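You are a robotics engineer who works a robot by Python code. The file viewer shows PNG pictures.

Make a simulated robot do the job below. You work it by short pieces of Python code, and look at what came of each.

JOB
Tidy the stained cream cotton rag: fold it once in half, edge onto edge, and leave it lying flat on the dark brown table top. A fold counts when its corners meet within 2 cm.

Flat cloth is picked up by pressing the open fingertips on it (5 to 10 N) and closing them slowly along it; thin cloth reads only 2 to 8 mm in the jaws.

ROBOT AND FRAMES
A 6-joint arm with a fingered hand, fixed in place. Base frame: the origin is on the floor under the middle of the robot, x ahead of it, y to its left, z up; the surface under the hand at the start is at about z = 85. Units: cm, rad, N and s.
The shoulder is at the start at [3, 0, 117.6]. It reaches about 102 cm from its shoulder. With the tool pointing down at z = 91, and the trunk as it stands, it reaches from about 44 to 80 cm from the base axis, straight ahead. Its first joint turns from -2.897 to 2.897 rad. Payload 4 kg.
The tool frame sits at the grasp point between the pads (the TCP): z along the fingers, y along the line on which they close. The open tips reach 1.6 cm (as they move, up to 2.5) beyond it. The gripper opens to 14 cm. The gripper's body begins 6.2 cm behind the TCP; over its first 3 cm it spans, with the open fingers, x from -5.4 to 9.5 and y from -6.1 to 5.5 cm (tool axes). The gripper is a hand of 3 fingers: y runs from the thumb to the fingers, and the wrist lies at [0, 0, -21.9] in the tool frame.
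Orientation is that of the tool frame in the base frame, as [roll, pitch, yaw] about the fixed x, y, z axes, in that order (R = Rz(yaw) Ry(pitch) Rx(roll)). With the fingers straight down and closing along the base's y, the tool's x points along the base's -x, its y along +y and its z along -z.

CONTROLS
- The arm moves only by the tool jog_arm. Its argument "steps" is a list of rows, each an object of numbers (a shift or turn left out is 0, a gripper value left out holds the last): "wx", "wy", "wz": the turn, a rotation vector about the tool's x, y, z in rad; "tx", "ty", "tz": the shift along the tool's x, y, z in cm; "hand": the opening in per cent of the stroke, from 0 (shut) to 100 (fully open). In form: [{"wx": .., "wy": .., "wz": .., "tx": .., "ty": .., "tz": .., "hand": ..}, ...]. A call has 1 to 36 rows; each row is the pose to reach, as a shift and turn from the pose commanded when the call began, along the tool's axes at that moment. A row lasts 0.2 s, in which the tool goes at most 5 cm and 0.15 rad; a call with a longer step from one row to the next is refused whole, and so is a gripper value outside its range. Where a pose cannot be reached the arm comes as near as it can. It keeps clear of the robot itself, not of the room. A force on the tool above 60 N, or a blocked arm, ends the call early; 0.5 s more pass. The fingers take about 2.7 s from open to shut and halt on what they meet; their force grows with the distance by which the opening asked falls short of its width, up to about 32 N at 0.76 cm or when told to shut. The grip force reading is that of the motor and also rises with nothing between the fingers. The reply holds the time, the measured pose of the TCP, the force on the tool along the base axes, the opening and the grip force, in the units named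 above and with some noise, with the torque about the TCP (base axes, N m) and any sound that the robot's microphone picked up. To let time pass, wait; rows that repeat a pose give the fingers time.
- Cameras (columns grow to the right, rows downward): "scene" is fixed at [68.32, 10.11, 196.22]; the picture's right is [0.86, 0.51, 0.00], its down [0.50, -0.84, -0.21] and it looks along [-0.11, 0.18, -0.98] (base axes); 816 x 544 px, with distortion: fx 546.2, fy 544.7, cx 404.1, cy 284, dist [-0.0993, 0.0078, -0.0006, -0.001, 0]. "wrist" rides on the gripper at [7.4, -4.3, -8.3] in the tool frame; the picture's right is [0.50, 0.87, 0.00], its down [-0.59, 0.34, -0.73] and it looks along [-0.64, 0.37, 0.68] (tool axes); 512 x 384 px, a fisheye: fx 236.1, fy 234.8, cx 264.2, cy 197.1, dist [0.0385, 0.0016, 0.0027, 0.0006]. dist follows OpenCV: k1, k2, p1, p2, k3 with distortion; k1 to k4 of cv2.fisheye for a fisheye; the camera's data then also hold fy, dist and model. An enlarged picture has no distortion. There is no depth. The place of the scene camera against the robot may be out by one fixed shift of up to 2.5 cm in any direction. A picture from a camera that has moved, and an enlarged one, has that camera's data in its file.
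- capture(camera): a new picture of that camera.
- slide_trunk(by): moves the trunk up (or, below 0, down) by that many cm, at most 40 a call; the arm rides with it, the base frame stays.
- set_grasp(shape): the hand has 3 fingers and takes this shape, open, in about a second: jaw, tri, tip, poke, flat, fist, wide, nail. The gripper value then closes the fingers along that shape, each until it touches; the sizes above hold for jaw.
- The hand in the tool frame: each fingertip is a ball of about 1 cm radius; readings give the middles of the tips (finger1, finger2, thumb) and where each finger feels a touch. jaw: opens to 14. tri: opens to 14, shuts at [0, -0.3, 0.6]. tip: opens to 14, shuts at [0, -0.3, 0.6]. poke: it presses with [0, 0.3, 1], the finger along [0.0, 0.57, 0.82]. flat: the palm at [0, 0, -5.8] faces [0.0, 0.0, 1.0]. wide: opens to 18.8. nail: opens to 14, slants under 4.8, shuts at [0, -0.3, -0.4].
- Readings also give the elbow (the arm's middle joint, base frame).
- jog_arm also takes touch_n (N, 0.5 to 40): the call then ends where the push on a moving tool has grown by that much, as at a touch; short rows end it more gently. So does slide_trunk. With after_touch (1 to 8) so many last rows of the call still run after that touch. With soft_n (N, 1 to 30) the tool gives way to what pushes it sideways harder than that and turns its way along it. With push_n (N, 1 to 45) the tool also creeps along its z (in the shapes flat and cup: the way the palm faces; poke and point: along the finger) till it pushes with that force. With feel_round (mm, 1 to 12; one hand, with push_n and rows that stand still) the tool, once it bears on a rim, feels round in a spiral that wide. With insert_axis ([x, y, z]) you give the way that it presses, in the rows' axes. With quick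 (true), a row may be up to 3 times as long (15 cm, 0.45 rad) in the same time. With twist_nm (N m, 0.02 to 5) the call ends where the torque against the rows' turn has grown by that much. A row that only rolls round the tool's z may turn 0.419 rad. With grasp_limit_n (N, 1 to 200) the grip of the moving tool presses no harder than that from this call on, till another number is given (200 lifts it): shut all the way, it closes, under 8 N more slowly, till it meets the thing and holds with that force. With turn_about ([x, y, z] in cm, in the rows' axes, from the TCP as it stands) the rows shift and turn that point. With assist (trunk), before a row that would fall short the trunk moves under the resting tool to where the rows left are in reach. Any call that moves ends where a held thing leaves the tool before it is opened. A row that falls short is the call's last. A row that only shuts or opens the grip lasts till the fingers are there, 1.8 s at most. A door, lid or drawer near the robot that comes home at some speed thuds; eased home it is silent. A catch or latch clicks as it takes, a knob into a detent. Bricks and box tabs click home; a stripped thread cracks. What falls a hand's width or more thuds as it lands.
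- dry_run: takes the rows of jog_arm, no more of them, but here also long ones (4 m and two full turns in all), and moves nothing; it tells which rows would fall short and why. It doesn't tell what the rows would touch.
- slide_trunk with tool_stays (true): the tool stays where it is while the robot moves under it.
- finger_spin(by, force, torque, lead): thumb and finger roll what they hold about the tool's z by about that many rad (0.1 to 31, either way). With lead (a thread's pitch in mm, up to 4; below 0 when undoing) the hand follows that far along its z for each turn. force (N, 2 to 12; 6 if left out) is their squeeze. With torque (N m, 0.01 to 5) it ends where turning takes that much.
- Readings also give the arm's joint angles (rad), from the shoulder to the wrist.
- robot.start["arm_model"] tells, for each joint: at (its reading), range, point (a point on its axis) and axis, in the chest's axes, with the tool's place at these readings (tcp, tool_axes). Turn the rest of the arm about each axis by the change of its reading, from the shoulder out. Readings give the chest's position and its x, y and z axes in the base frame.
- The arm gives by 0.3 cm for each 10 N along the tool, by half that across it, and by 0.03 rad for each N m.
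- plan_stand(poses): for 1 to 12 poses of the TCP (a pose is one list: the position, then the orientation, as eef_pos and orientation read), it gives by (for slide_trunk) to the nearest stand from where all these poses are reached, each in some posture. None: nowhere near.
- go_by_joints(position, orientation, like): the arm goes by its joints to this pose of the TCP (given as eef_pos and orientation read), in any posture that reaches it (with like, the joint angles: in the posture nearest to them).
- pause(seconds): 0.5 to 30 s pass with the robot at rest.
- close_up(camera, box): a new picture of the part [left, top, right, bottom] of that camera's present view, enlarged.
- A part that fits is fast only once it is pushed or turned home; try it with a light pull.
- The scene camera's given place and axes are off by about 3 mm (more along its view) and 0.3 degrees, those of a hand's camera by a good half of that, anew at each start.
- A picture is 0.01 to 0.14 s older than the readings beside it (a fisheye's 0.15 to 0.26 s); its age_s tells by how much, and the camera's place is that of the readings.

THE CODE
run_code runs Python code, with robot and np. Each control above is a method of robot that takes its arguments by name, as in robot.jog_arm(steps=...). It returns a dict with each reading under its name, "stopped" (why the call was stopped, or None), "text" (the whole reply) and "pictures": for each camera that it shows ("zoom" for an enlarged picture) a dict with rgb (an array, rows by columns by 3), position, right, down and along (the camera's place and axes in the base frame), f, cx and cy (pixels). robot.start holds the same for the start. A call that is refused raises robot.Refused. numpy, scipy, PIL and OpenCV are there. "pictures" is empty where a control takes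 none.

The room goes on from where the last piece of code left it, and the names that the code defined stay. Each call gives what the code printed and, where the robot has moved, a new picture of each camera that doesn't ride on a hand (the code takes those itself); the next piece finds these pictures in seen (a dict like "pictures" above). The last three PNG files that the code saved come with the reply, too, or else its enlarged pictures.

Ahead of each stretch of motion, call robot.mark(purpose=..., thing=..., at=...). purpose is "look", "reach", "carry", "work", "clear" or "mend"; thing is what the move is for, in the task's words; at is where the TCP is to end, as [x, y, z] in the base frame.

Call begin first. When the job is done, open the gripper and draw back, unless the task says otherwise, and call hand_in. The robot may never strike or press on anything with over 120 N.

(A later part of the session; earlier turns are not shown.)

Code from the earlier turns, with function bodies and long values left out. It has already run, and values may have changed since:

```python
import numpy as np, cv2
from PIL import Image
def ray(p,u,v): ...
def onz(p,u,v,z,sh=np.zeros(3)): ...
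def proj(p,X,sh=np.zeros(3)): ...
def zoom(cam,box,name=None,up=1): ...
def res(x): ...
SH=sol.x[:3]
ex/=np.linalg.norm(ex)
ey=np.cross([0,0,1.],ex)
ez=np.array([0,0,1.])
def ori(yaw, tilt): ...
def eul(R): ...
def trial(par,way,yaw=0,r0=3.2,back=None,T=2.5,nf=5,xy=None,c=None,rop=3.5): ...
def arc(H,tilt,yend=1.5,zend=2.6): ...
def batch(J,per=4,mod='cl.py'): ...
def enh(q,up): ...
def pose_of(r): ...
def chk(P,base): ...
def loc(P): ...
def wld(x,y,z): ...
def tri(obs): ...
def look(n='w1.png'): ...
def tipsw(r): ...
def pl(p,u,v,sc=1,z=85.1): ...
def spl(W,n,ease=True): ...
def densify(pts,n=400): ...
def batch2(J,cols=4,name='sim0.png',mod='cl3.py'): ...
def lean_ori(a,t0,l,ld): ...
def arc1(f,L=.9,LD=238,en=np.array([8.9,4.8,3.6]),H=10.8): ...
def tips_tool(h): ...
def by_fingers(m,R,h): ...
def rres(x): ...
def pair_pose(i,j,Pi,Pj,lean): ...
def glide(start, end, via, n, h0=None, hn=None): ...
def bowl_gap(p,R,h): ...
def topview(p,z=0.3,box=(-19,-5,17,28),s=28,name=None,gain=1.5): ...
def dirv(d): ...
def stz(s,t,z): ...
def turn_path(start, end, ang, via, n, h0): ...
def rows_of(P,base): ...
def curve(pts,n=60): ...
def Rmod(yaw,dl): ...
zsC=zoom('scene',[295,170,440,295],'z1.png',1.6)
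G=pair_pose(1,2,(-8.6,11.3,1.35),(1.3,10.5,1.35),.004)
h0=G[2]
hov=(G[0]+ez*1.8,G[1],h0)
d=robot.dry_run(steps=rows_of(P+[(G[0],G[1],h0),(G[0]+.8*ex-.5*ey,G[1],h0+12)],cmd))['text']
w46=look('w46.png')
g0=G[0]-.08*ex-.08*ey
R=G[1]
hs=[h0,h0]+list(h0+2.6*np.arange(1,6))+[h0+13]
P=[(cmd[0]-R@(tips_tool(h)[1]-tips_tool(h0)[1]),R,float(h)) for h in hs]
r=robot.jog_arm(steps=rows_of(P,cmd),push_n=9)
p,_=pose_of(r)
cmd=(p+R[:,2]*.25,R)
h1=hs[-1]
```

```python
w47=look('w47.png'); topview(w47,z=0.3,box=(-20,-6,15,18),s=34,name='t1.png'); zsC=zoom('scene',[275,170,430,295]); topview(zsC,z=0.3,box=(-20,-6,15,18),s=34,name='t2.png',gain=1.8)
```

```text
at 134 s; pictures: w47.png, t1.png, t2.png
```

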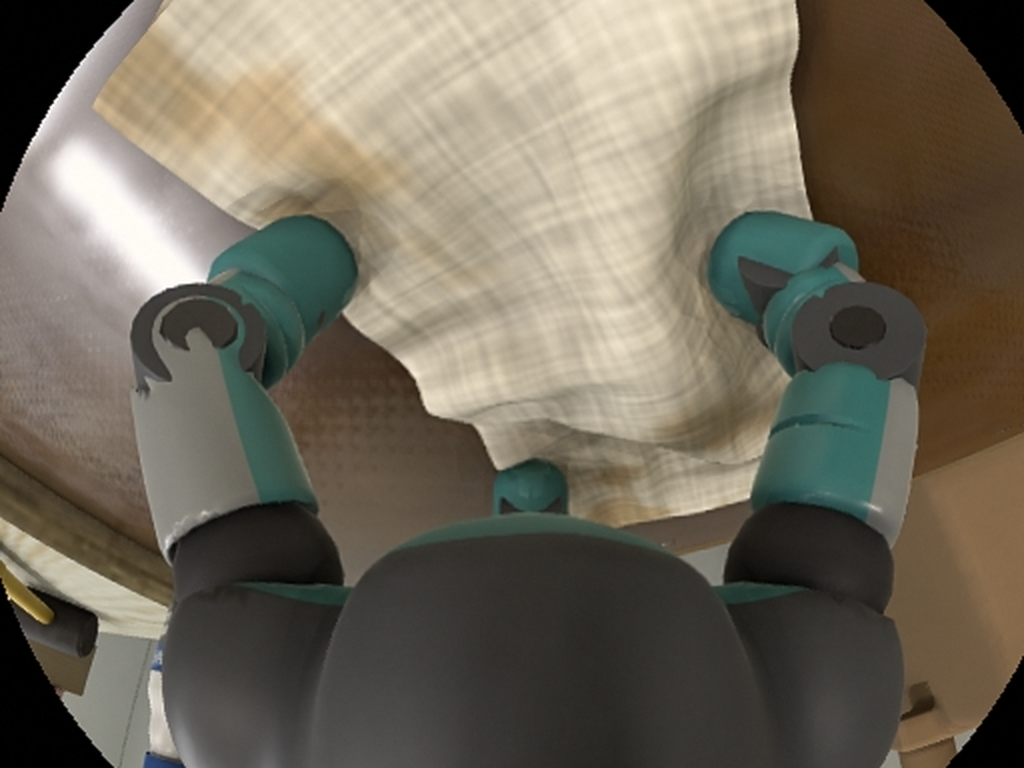

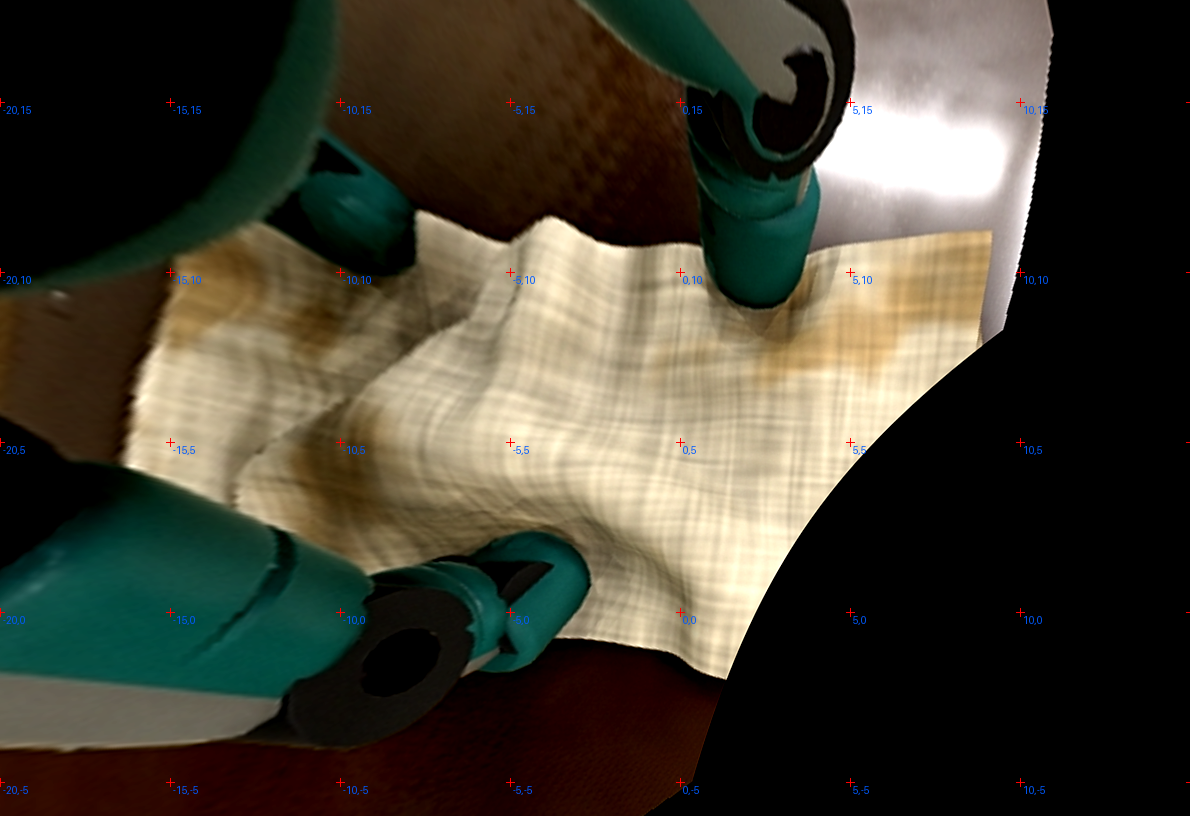

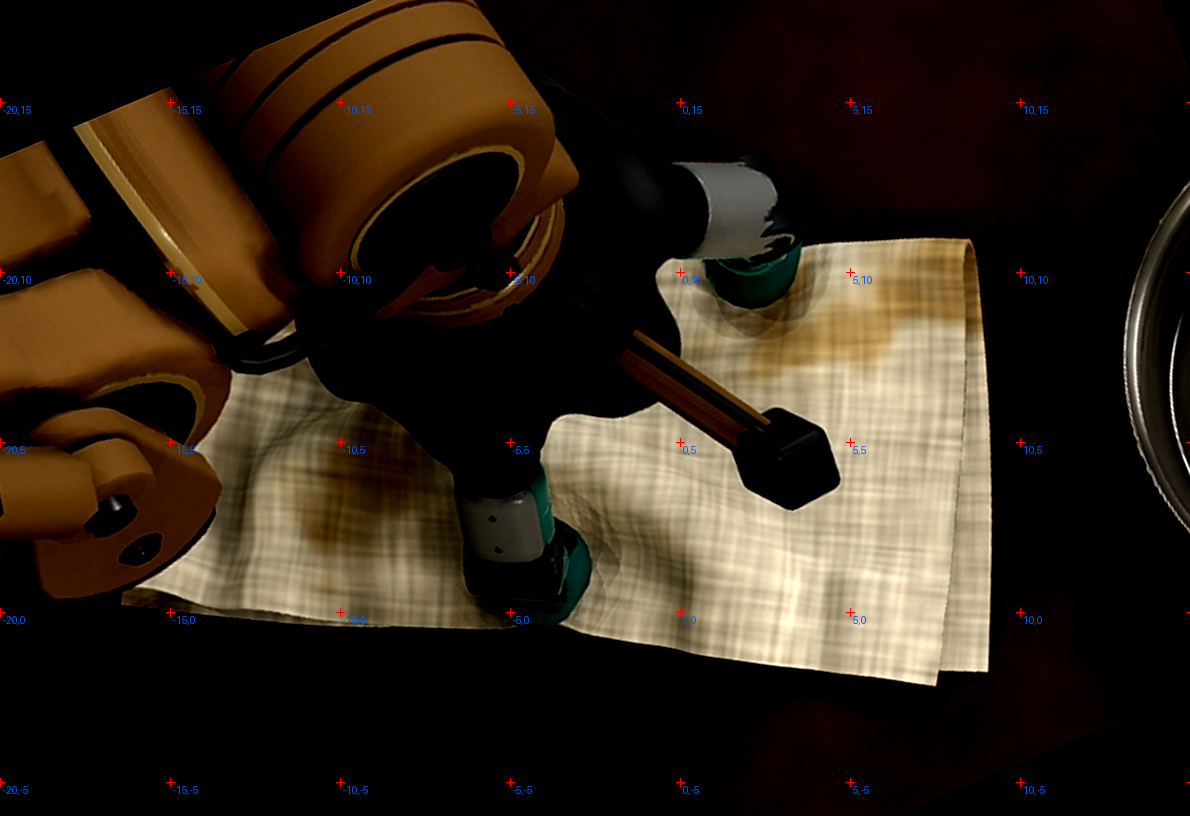

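```python
P=[(cmd[0]+ez*z,cmd[1],float(h1)) for z in (.5,1.2,2.0,2.6)]
r=robot.jog_arm(steps=rows_of(P,cmd)); cmd=P[-1][:2]; print(r['stopped'],r['force'],r['wrist_torque'],tipsw(r).round(2),r['finger_gap'],r['fingertips'])
```

```text
None [-1.1, 0.1, -0.5] [0.0, -0.01, -0.01] [[-3.86  0.94  3.53]
 [-8.79 11.2   3.5 ]
 [ 2.79 10.39  3.52]] 11.36 [[5.66, 3.36, 0.59], [-5.72, 3.4, 0.59], [-0.02, -6.71, 0.57]]
at 135 s; pictures: scene
```

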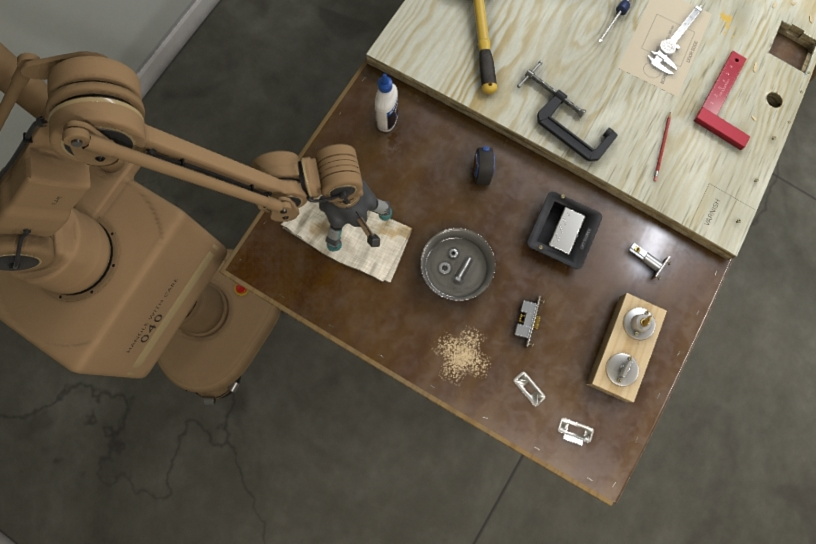

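```python
w48=look('w48.png'); topview(w48,z=0.3,box=(-20,-6,15,18),s=34,name='t1.png'); zsC=zoom('scene',[275,170,430,295]); topview(zsC,z=0.3,box=(-20,-6,15,18),s=34,name='t2.png',gain=1.8)
```

```text
at 135 s; pictures: w48.png, t1.png, t2.png
```

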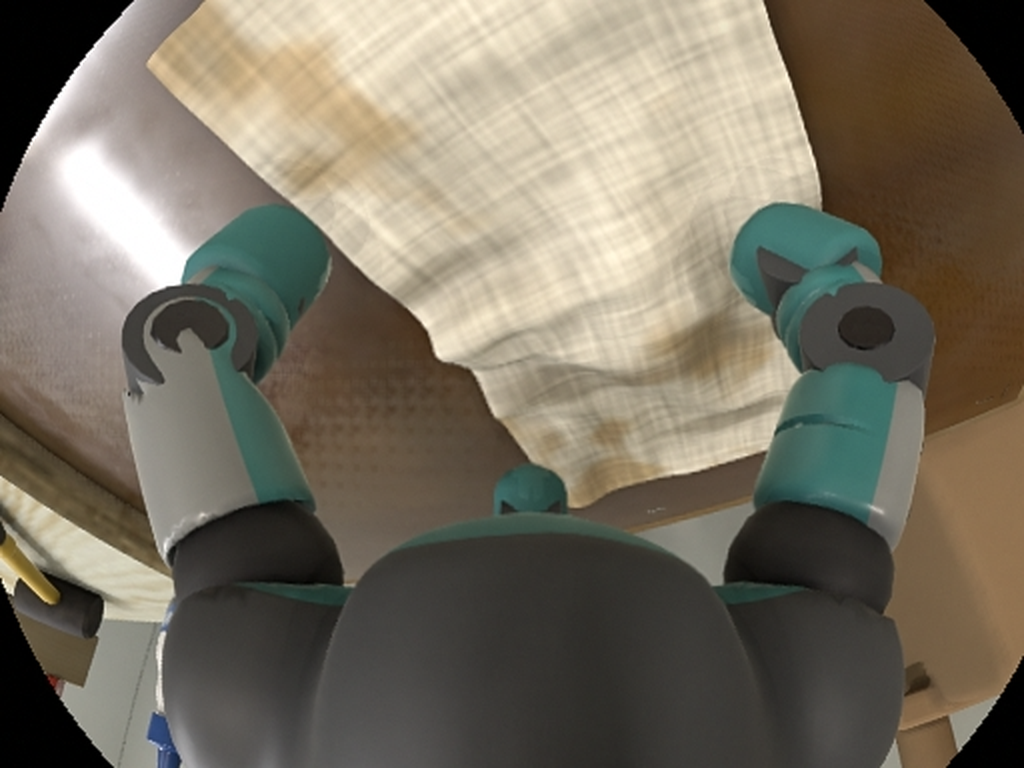

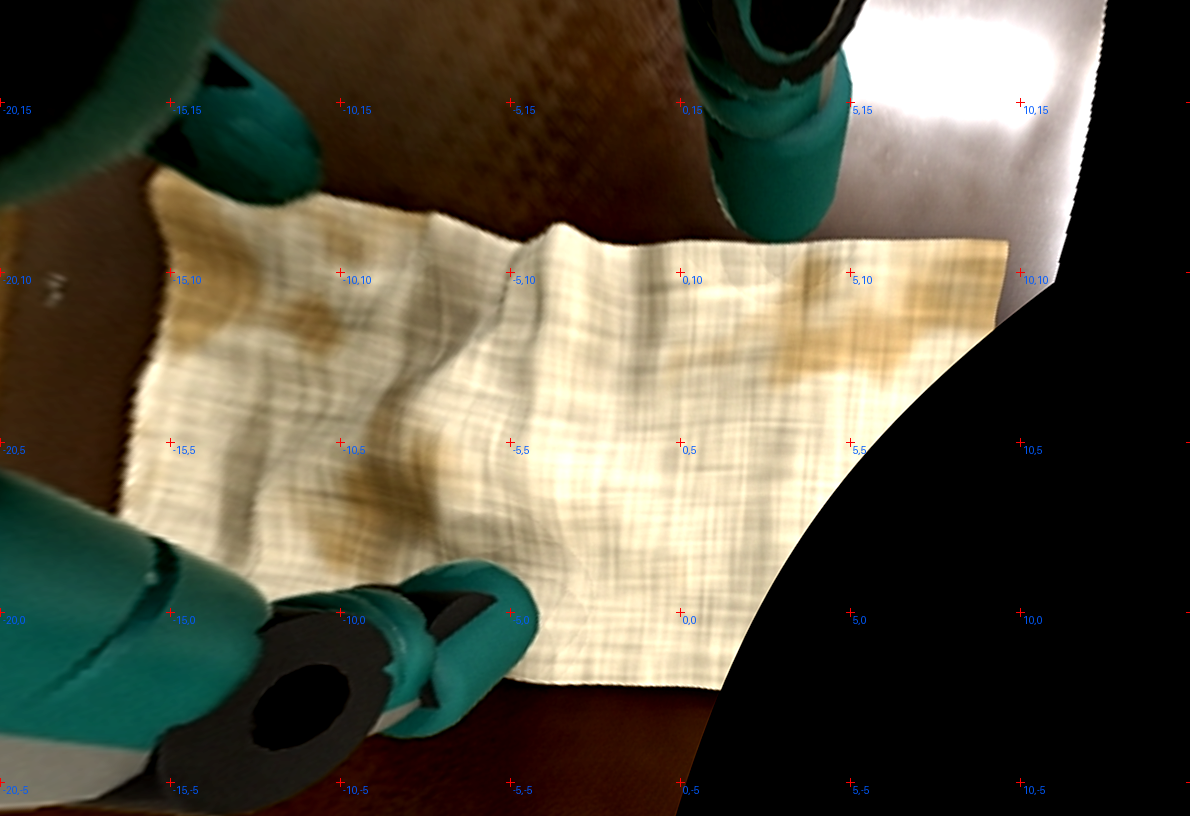

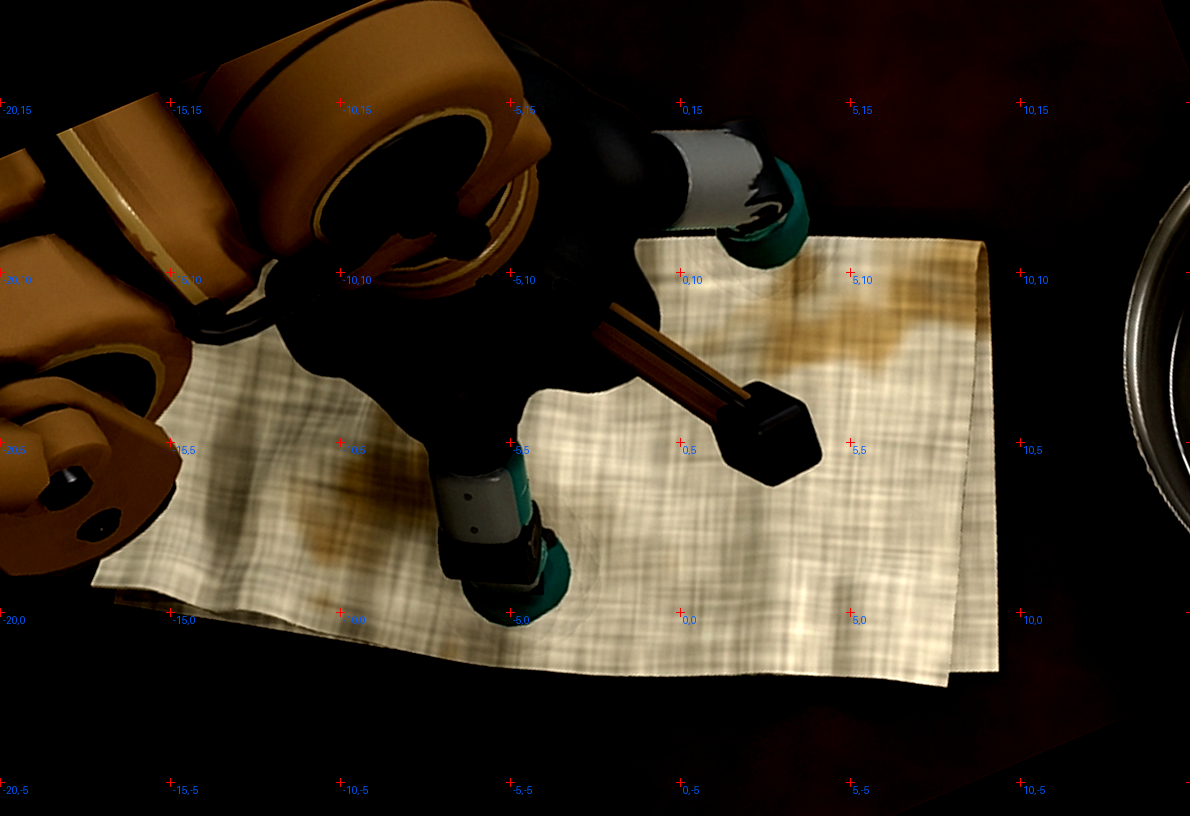

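```python
G=pair_pose(1,2,(-9.3,10.8,1.38),(1.0,9.6,1.32),.09); h0=G[2]; print(h0,loc(tips_tool(h0)@G[1].T+G[0]).round(2))
g0=G[0]
P=glide(cmd,(g0+ez*1.1,G[1],h0),[],4,h0=h1)+[(g0+ez*z,G[1],h0) for z in (.6,.3,.1,-.1,-.3,-.5,-.7)]
d=robot.dry_run(steps=rows_of(P+[(g0+ex,G[1],h0+16)],cmd))['text']; print(chk(P,cmd),d[:100]); assert d.startswith('every')
robot.mark(purpose='work',thing='stained cream cotton rag, smooth the pleat at the fold',at=[round(float(v),1) for v in g0+ex])
r=robot.jog_arm(steps=rows_of(P,cmd),touch_n=3); print(r['stopped'],r['force'],r['wrist_torque'],tipsw(r).round(2))
p,R=pose_of(r); cmd=(p+R[:,2]*.12,G[1]); R=G[1]
def share(r,idx):
    p,R=pose_of(r); A=(np.array(r['fingertips'])[idx]@R.T)/100; t=np.array(r['wrist_torque'])
    return np.linalg.lstsq(np.array([A[:,1],-A[:,0],np.ones(len(idx))*.05]),[t[0],t[1],r['force'][2]*.05],rcond=None)[0]
hs=[h0,h0,h0+2.6,h0+5.2]
P=[(cmd[0]-R@(tips_tool(h)[1]-tips_tool(h0)[1]),R,float(h)) for h in hs]
r=robot.jog_arm(steps=rows_of(P,cmd),push_n=5); print(r['stopped'],r['force'],r['wrist_torque'],tipsw(r).round(2),r['finger_gap'],share(r,[1,2]))
p,_=pose_of(r); cmd=(p+R[:,2]*.15,R); h1=hs[-1]
w49=look('w49.png'); topview(w49,z=0.3,box=(-20,-6,15,18),s=34,name='t1.png')
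```

```text
71.24329181370057 [[-5.18  1.32  2.16]
 [-9.3  10.8   1.38]
 [ 1.    9.6   1.32]]
(np.float64(0.5), 0.031020877706310353) every row is in reach
fingertips at the last pose, as now bent (base frame): [[41.2, 29.1, 87.2], [3
stopped in row 10: the force on the tool changed by as much as was asked; the commanded pose now lies on the row's line, as far along as the tool got [-0.2, -0.2, 1.2] [-0.01, 0.06, 0.04] [[-5.08  1.28  2.  ]
 [-9.25 10.76  1.27]
 [ 1.16  9.53  1.33]]
None [0.0, 0.0, 3.4] [0.11, 0.09, 0.01] [[-4.68  0.89  1.88]
 [-9.15 10.91  1.3 ]
 [ 1.97  9.71  1.13]] 10.89 [2.52 0.92]
at 139 s; pictures: scene, w49.png, t1.png
```

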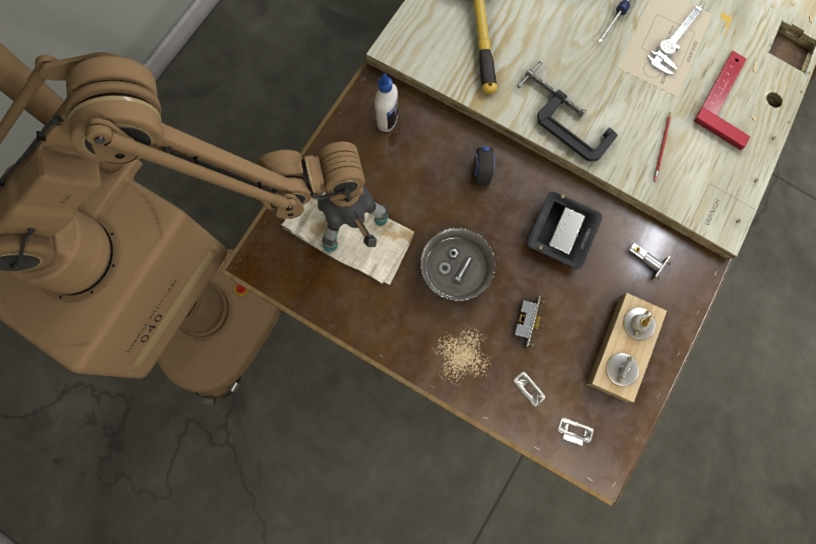

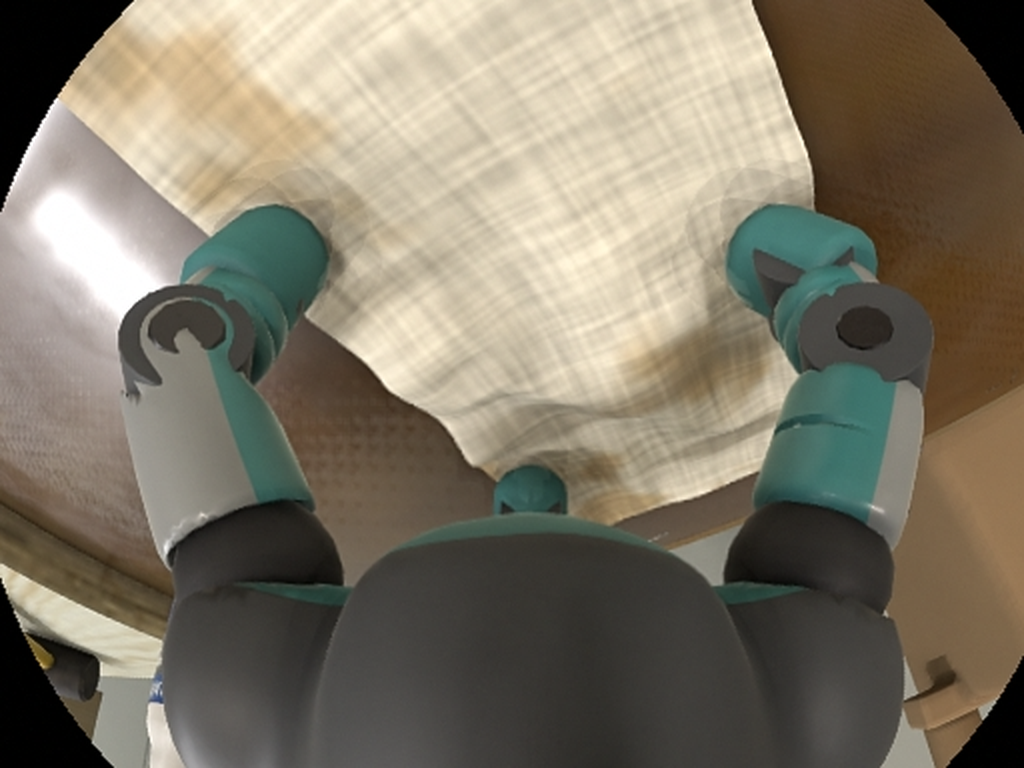

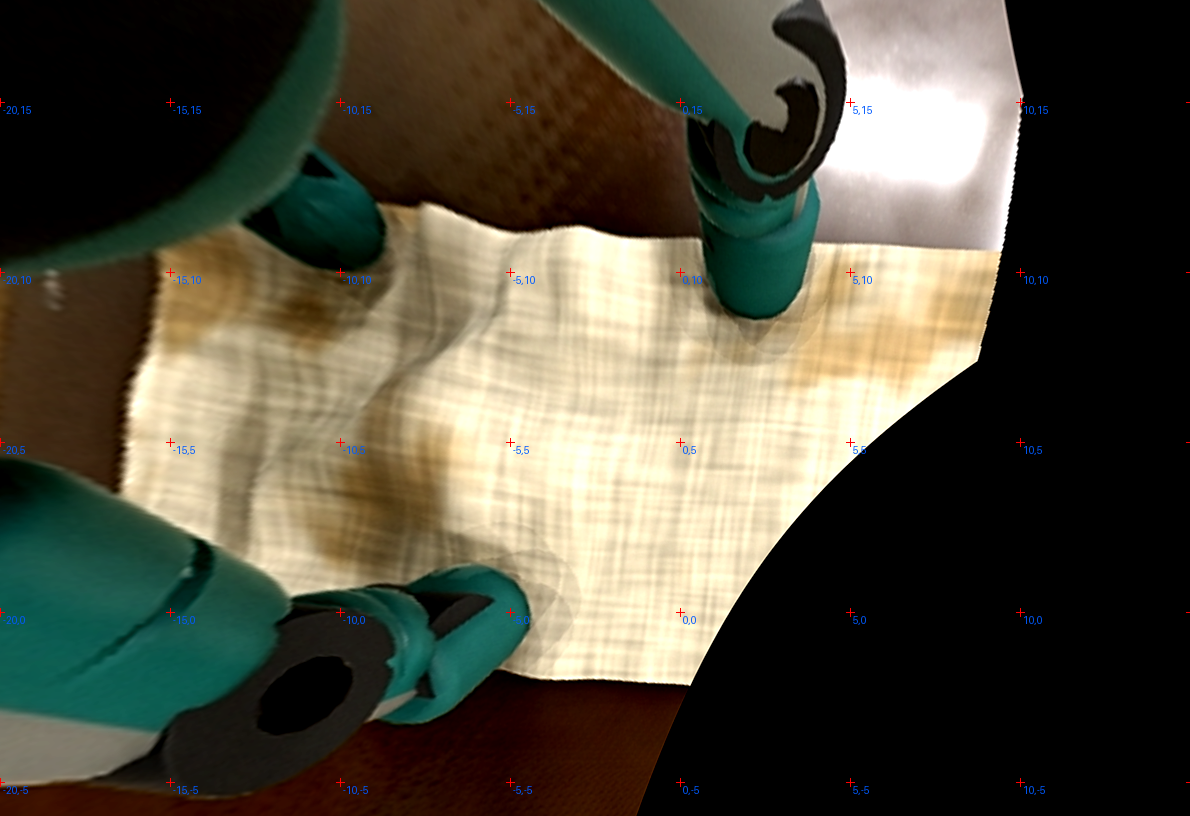

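```python
hs=list(h1+2.6*np.arange(1,5))
P=[(cmd[0]-R@(tips_tool(h)[1]-tips_tool(h1)[1]),R,float(h)) for h in hs]
r=robot.jog_arm(steps=rows_of(P,cmd),push_n=5); print(r['stopped'],r['force'],r['wrist_torque'],tipsw(r).round(2),r['finger_gap'],share(r,[1,2]))
p,_=pose_of(r); cmd=(p+R[:,2]*.15,R); h1=hs[-1]
w50=look('w50.png'); topview(w50,z=0.3,box=(-20,-6,15,18),s=34,name='t0.png')
P=[(cmd[0]+ez*z-R@(tips_tool(h1+dh)[1]-tips_tool(h1)[1])*.5,R,float(h1+dh)) for z,dh in ((.35,2.6),(.9,5.2),(1.8,5.2),(2.8,5.2))]
r=robot.jog_arm(steps=rows_of(P,cmd)); cmd=P[-1][:2]; h1+=5.2; print(r['stopped'],tipsw(r).round(2))
```

```text
None [-0.7, -0.3, 2.9] [0.07, 0.0, 0.01] [[-4.32 -0.58  2.11]
 [-9.48 10.87  1.28]
 [ 3.09  9.34  1.2 ]] 12.25 [1.26 1.32]
None [[-4.42 -0.91  4.87]
 [-9.47 11.01  3.92]
 [ 3.34  9.41  3.83]]
at 142 s; pictures: scene, w50.png, t0.png
```

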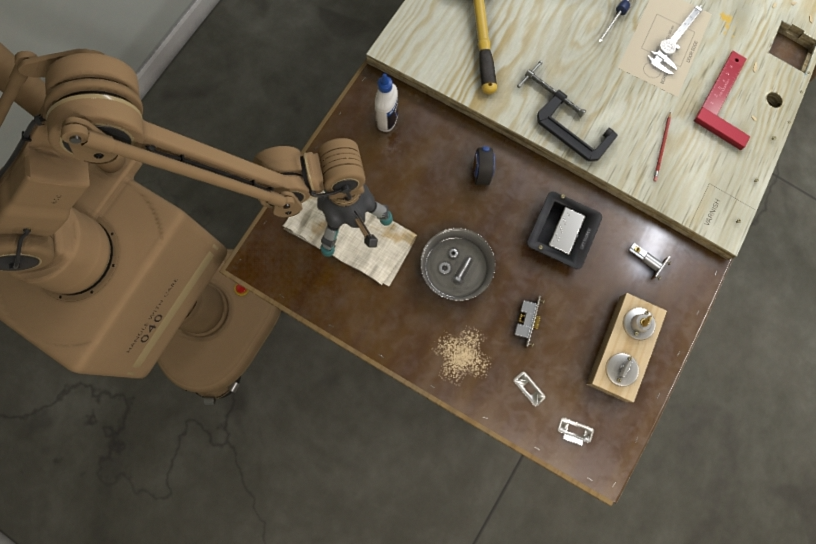

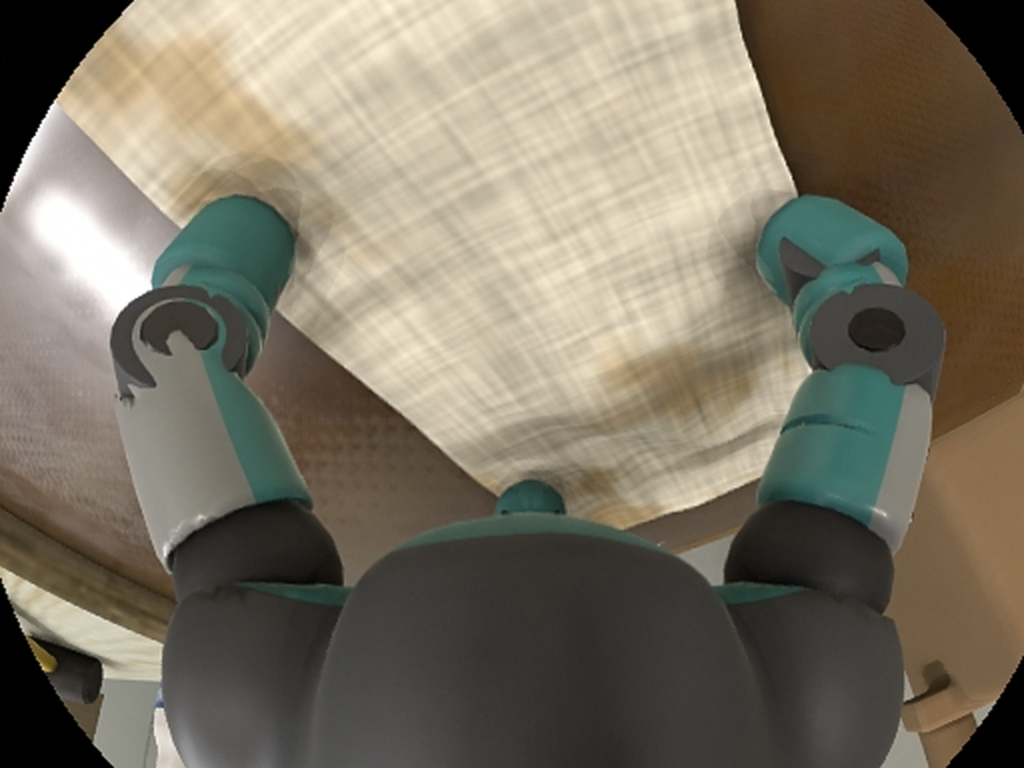

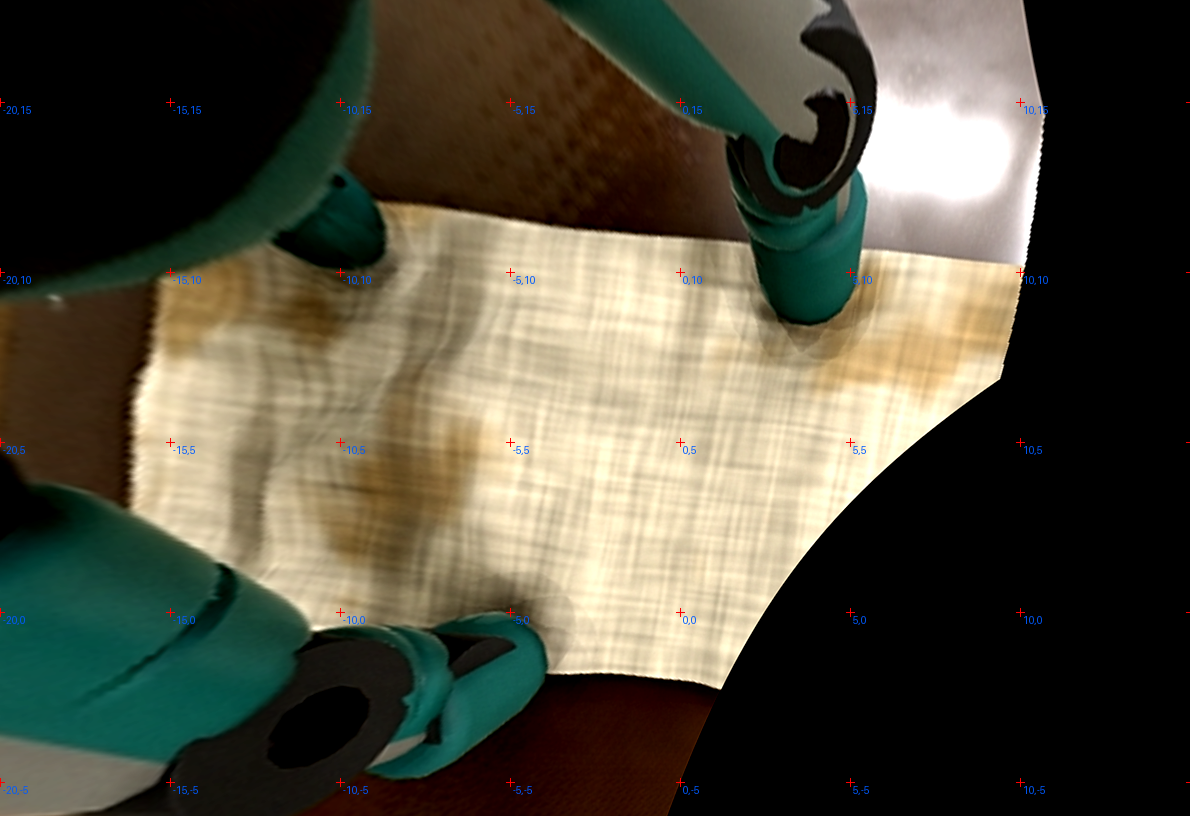

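```python
w51=look('w51.png'); topview(w51,z=0.3,box=(-20,-6,15,18),s=34,name='t1.png'); zsC=zoom('scene',[275,170,430,295]); topview(zsC,z=0.3,box=(-20,-6,15,18),s=34,name='t2.png',gain=1.8)
```

```text
at 142 s; pictures: w51.png, t1.png, t2.png
```

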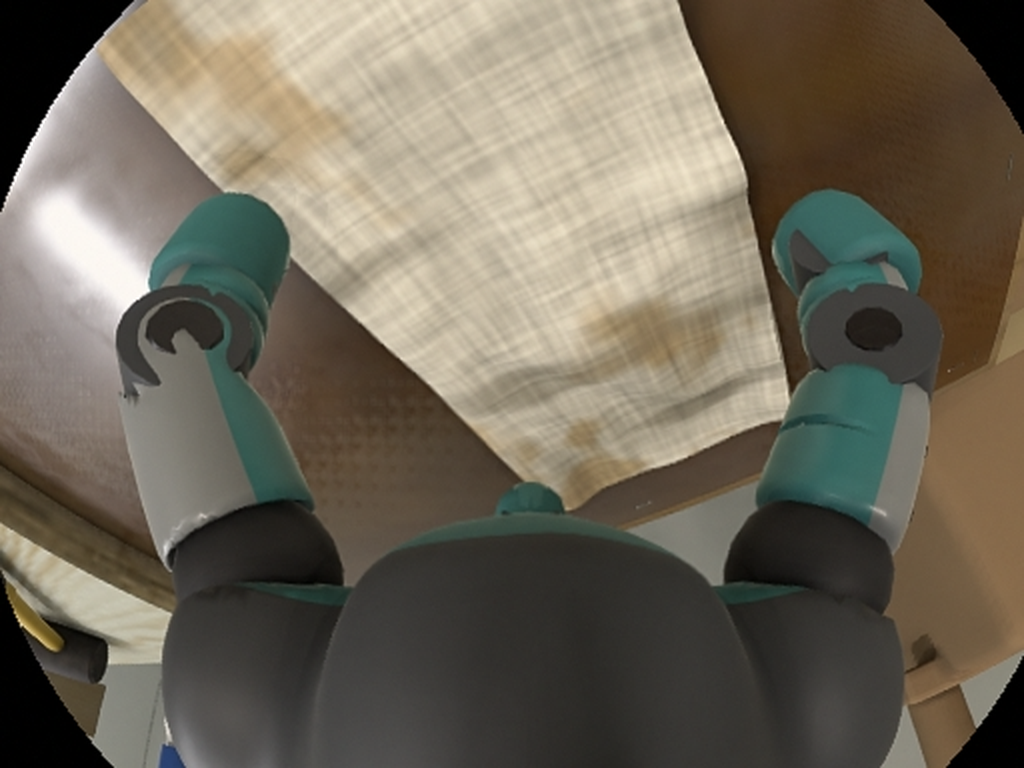

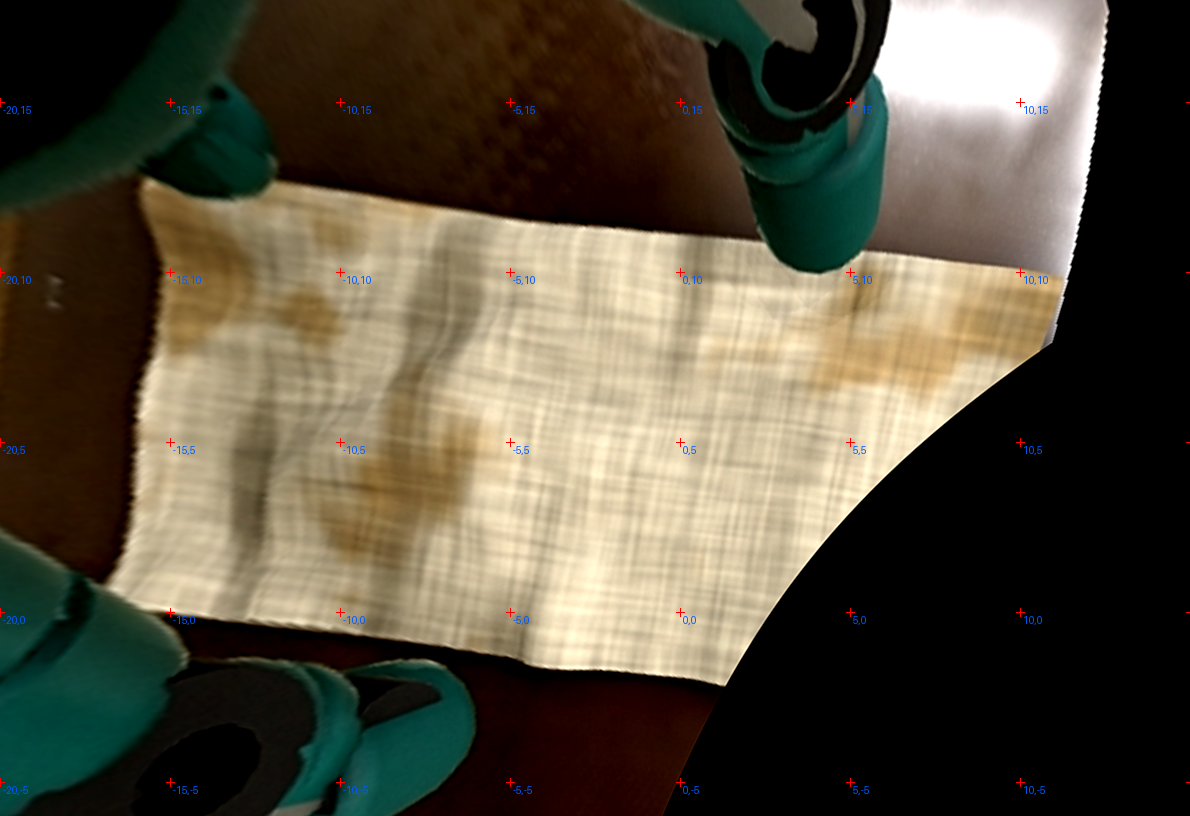

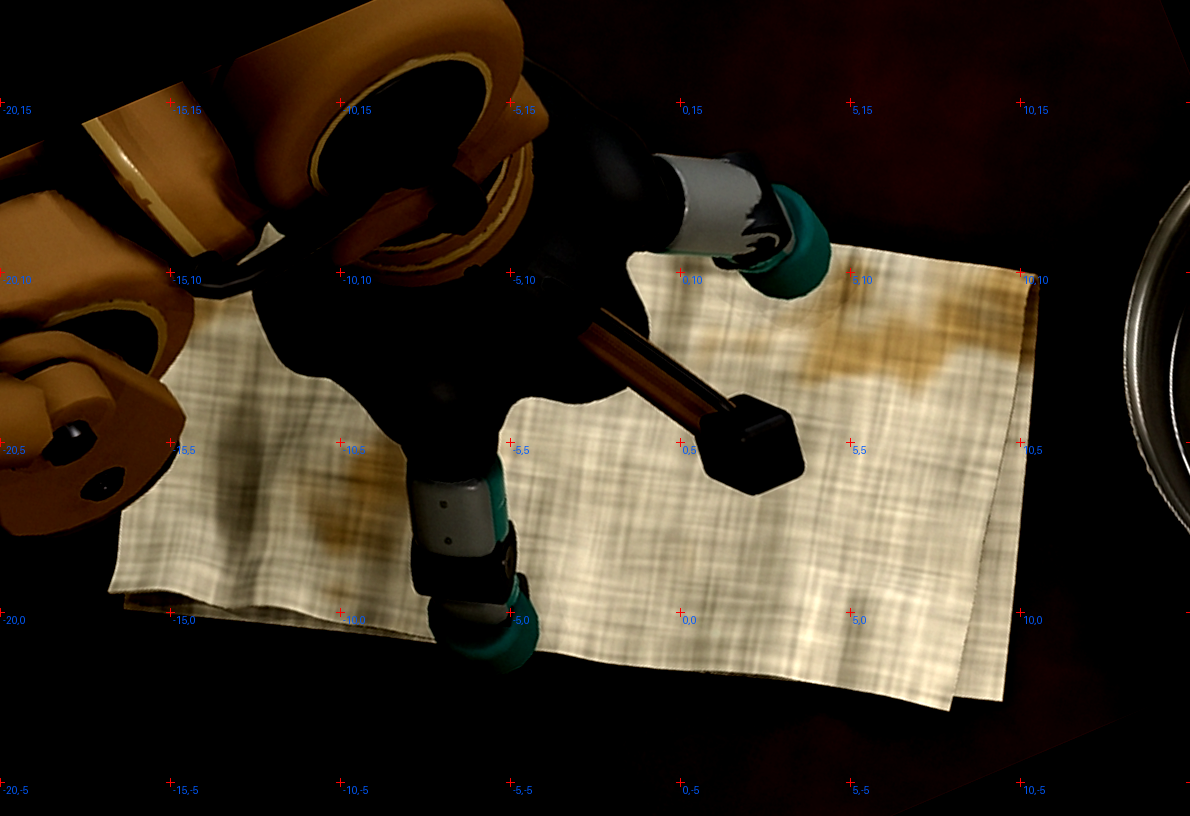

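```python
def cz(P,half=14,name=None):
    uv=proj(seen['scene'],wld(*P),SH)[0]; return zoom('scene',[int(uv[0]-half*1.5),int(uv[1]-half),int(uv[0]+half*1.5),int(uv[1]+half)],name,1.2)
zB=cz((8.6,-2,.2),name='z1.png'); zA=cz((-15.5,.8,.2),name='z2.png'); print(zB['rgb'].shape)
zw=zoom('wrist',[320,150,420,250],'z3.png',1.6)
```

```text
(542, 816, 3)
at 142 s; pictures: z1.png, z2.png, z3.png
```

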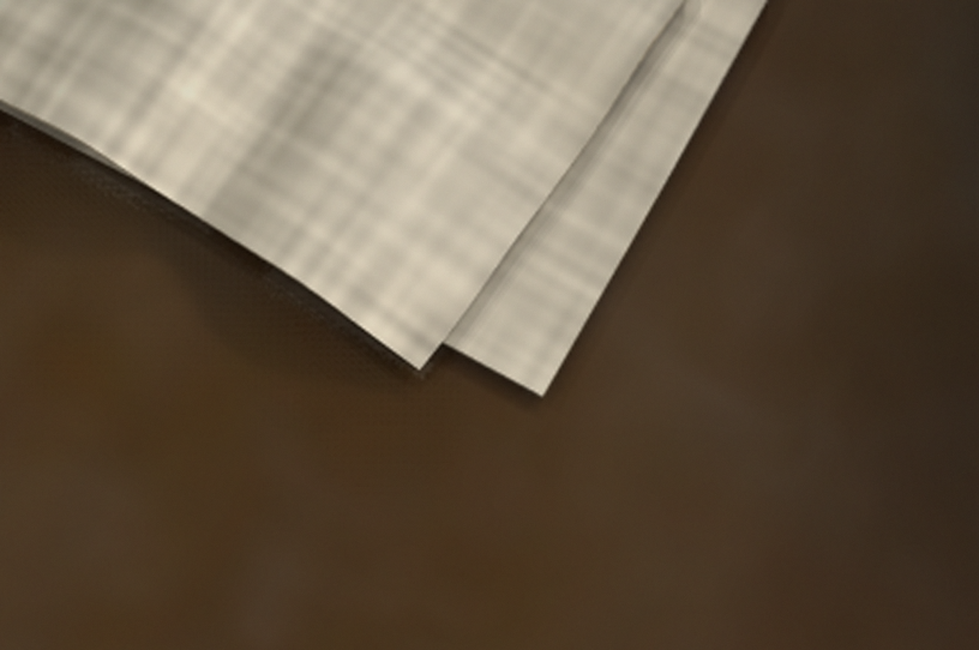

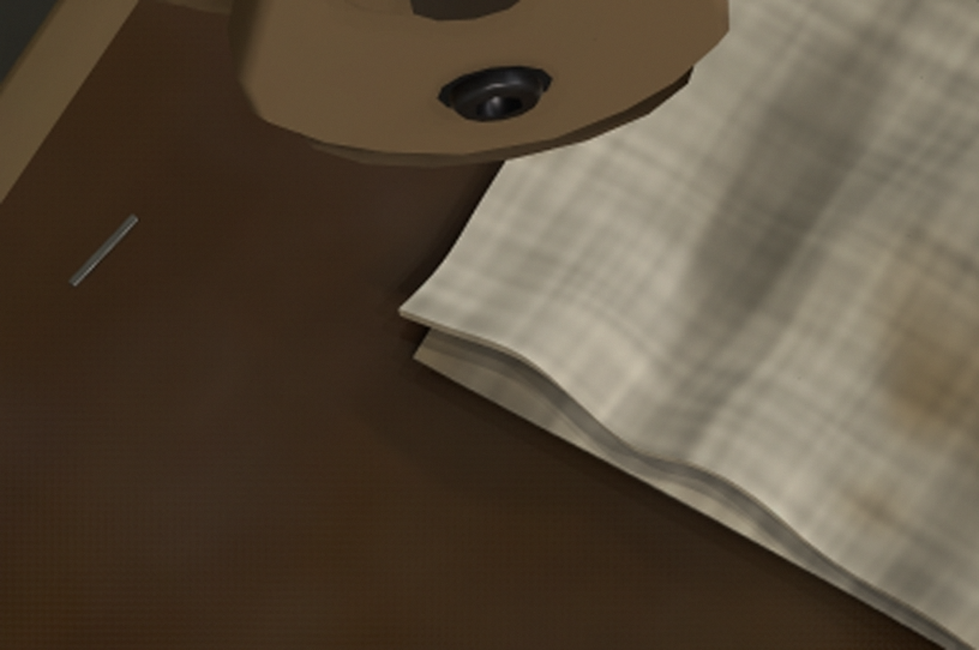

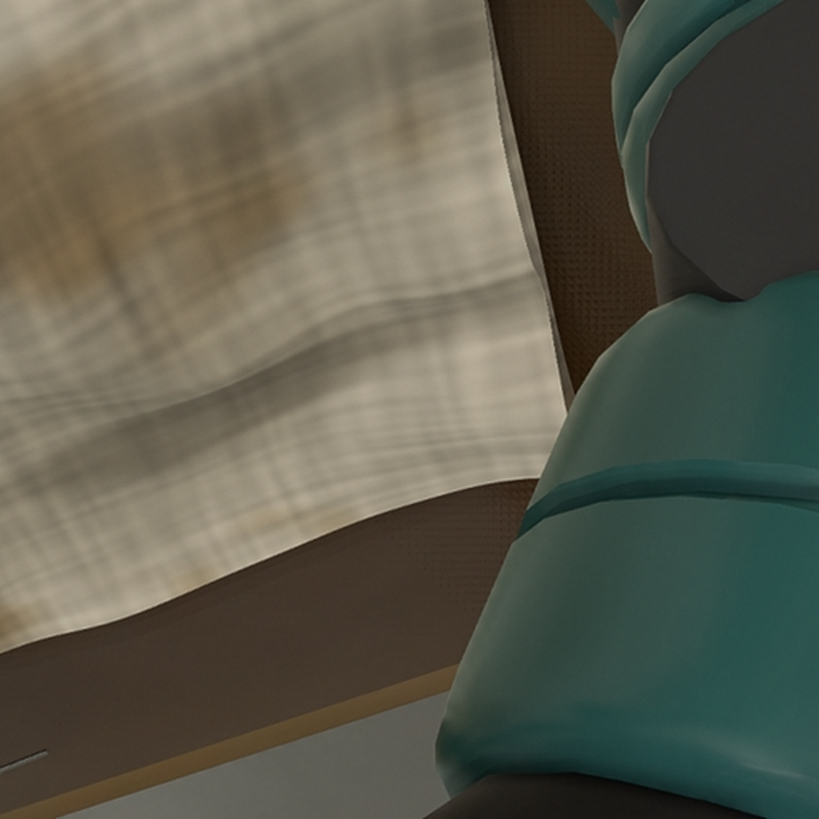

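```python
Bp=pl(zB,543,396,1.2,85.1); Ap=pl(zA,414,357,1.2,85.1); print(Ap,Bp,np.linalg.norm(Ap-Bp))
for z in (.1,.25,.5,.8): Cp=pl(zB,421,371,1.2,85+z); print('C',z,Cp.round(2),np.linalg.norm(Cp-Bp).round(2))
for z in (.25,.6,1.0,1.4): Dp=pl(zA,400,310,1.2,85+z); print('D',z,Dp.round(2),np.linalg.norm(Dp-Ap).round(2))
print(loc(np.array(zB['position'])+SH))
```

```text
[-16.43   0.14   0.1 ] [ 9.47 -2.58  0.1 ] 26.0438101478713
C 0.1 [ 7.92 -2.88  0.1 ] 1.58
C 0.25 [ 7.94 -2.91  0.25] 1.57
C 0.5 [ 7.97 -2.95  0.5 ] 1.6
C 0.8 [ 8.01 -3.    0.8 ] 1.68
D 0.25 [-16.82   0.61   0.25] 0.63
D 0.6 [-16.7    0.54   0.6 ] 0.69
D 1.0 [-16.56   0.45   1.  ] 0.96
D 1.4 [-16.43   0.37   1.4 ] 1.32
[ 21.34 -22.61 111.73]
at 142 s; pictures: none, as the robot has not moved
```

```python
end=(wld(-1,13.5,21),cmd[1],100.)
P=glide(cmd,end,[(-3.1,7.6,11)],8,h0=h1,hn=3)
d=robot.dry_run(steps=rows_of(P,cmd))['text']; print(chk(P,cmd),d[:120]); assert d.startswith('every')
robot.mark(purpose='clear',thing='stained cream cotton rag',at=[round(float(v),1) for v in end[0]])
r=robot.jog_arm(steps=rows_of(P,cmd)); cmd=P[-1][:2]; print(r['stopped'],r['force'],tipsw(r).round(1),r['finger_gap'])
```

```text
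(np.float64(2.7896345532743223), 4.852097731268699e-17) every row is in reach
fingertips at the last pose, as now bent (base frame): [[42.7, 34.7, 106.2], [36.0, 45.8, 105.2], 
None [0.6, -0.6, 0.6] [[-2.   5.5 21.2]
 [-7.4 18.3 20.3]
 [ 6.4 16.7 20.2]] 13.82
at 144 s; pictures: scene
```

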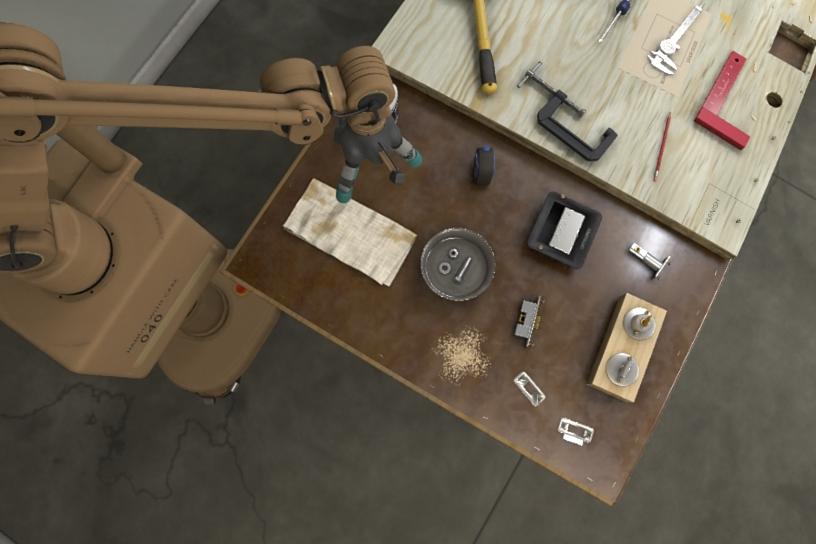

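```python
zF=zoom('scene',[270,165,430,295],'z1.png',1.5); topview(zF,z=0.3,box=(-22,-8,16,18),s=32,name='t1.png',gain=1.6)
s1=robot.capture(camera='scene')['pictures']['scene']; a=robot.start['pictures']['scene']['rgb'].astype(float); b=s1['rgb'].astype(float)
df=np.clip(np.abs(cv2.GaussianBlur(a,(3,3),0)-cv2.GaussianBlur(b,(3,3),0)).max(2)*3,0,255).astype(np.uint8)
M=Image.new('RGB',(1632,1088)); M.paste(Image.fromarray(a.astype(np.uint8)),(0,0)); M.paste(Image.fromarray(s1['rgb']),(816,0)); M.paste(Image.fromarray(df),(0,544))
wF=robot.capture(camera='wrist')['pictures']['wrist']; M.paste(Image.fromarray(wF['rgb']).resize((725,544)),(816,544)); M.save('m1.png')
```

```text
at 144 s; pictures: z1.png, t1.png, m1.png
```

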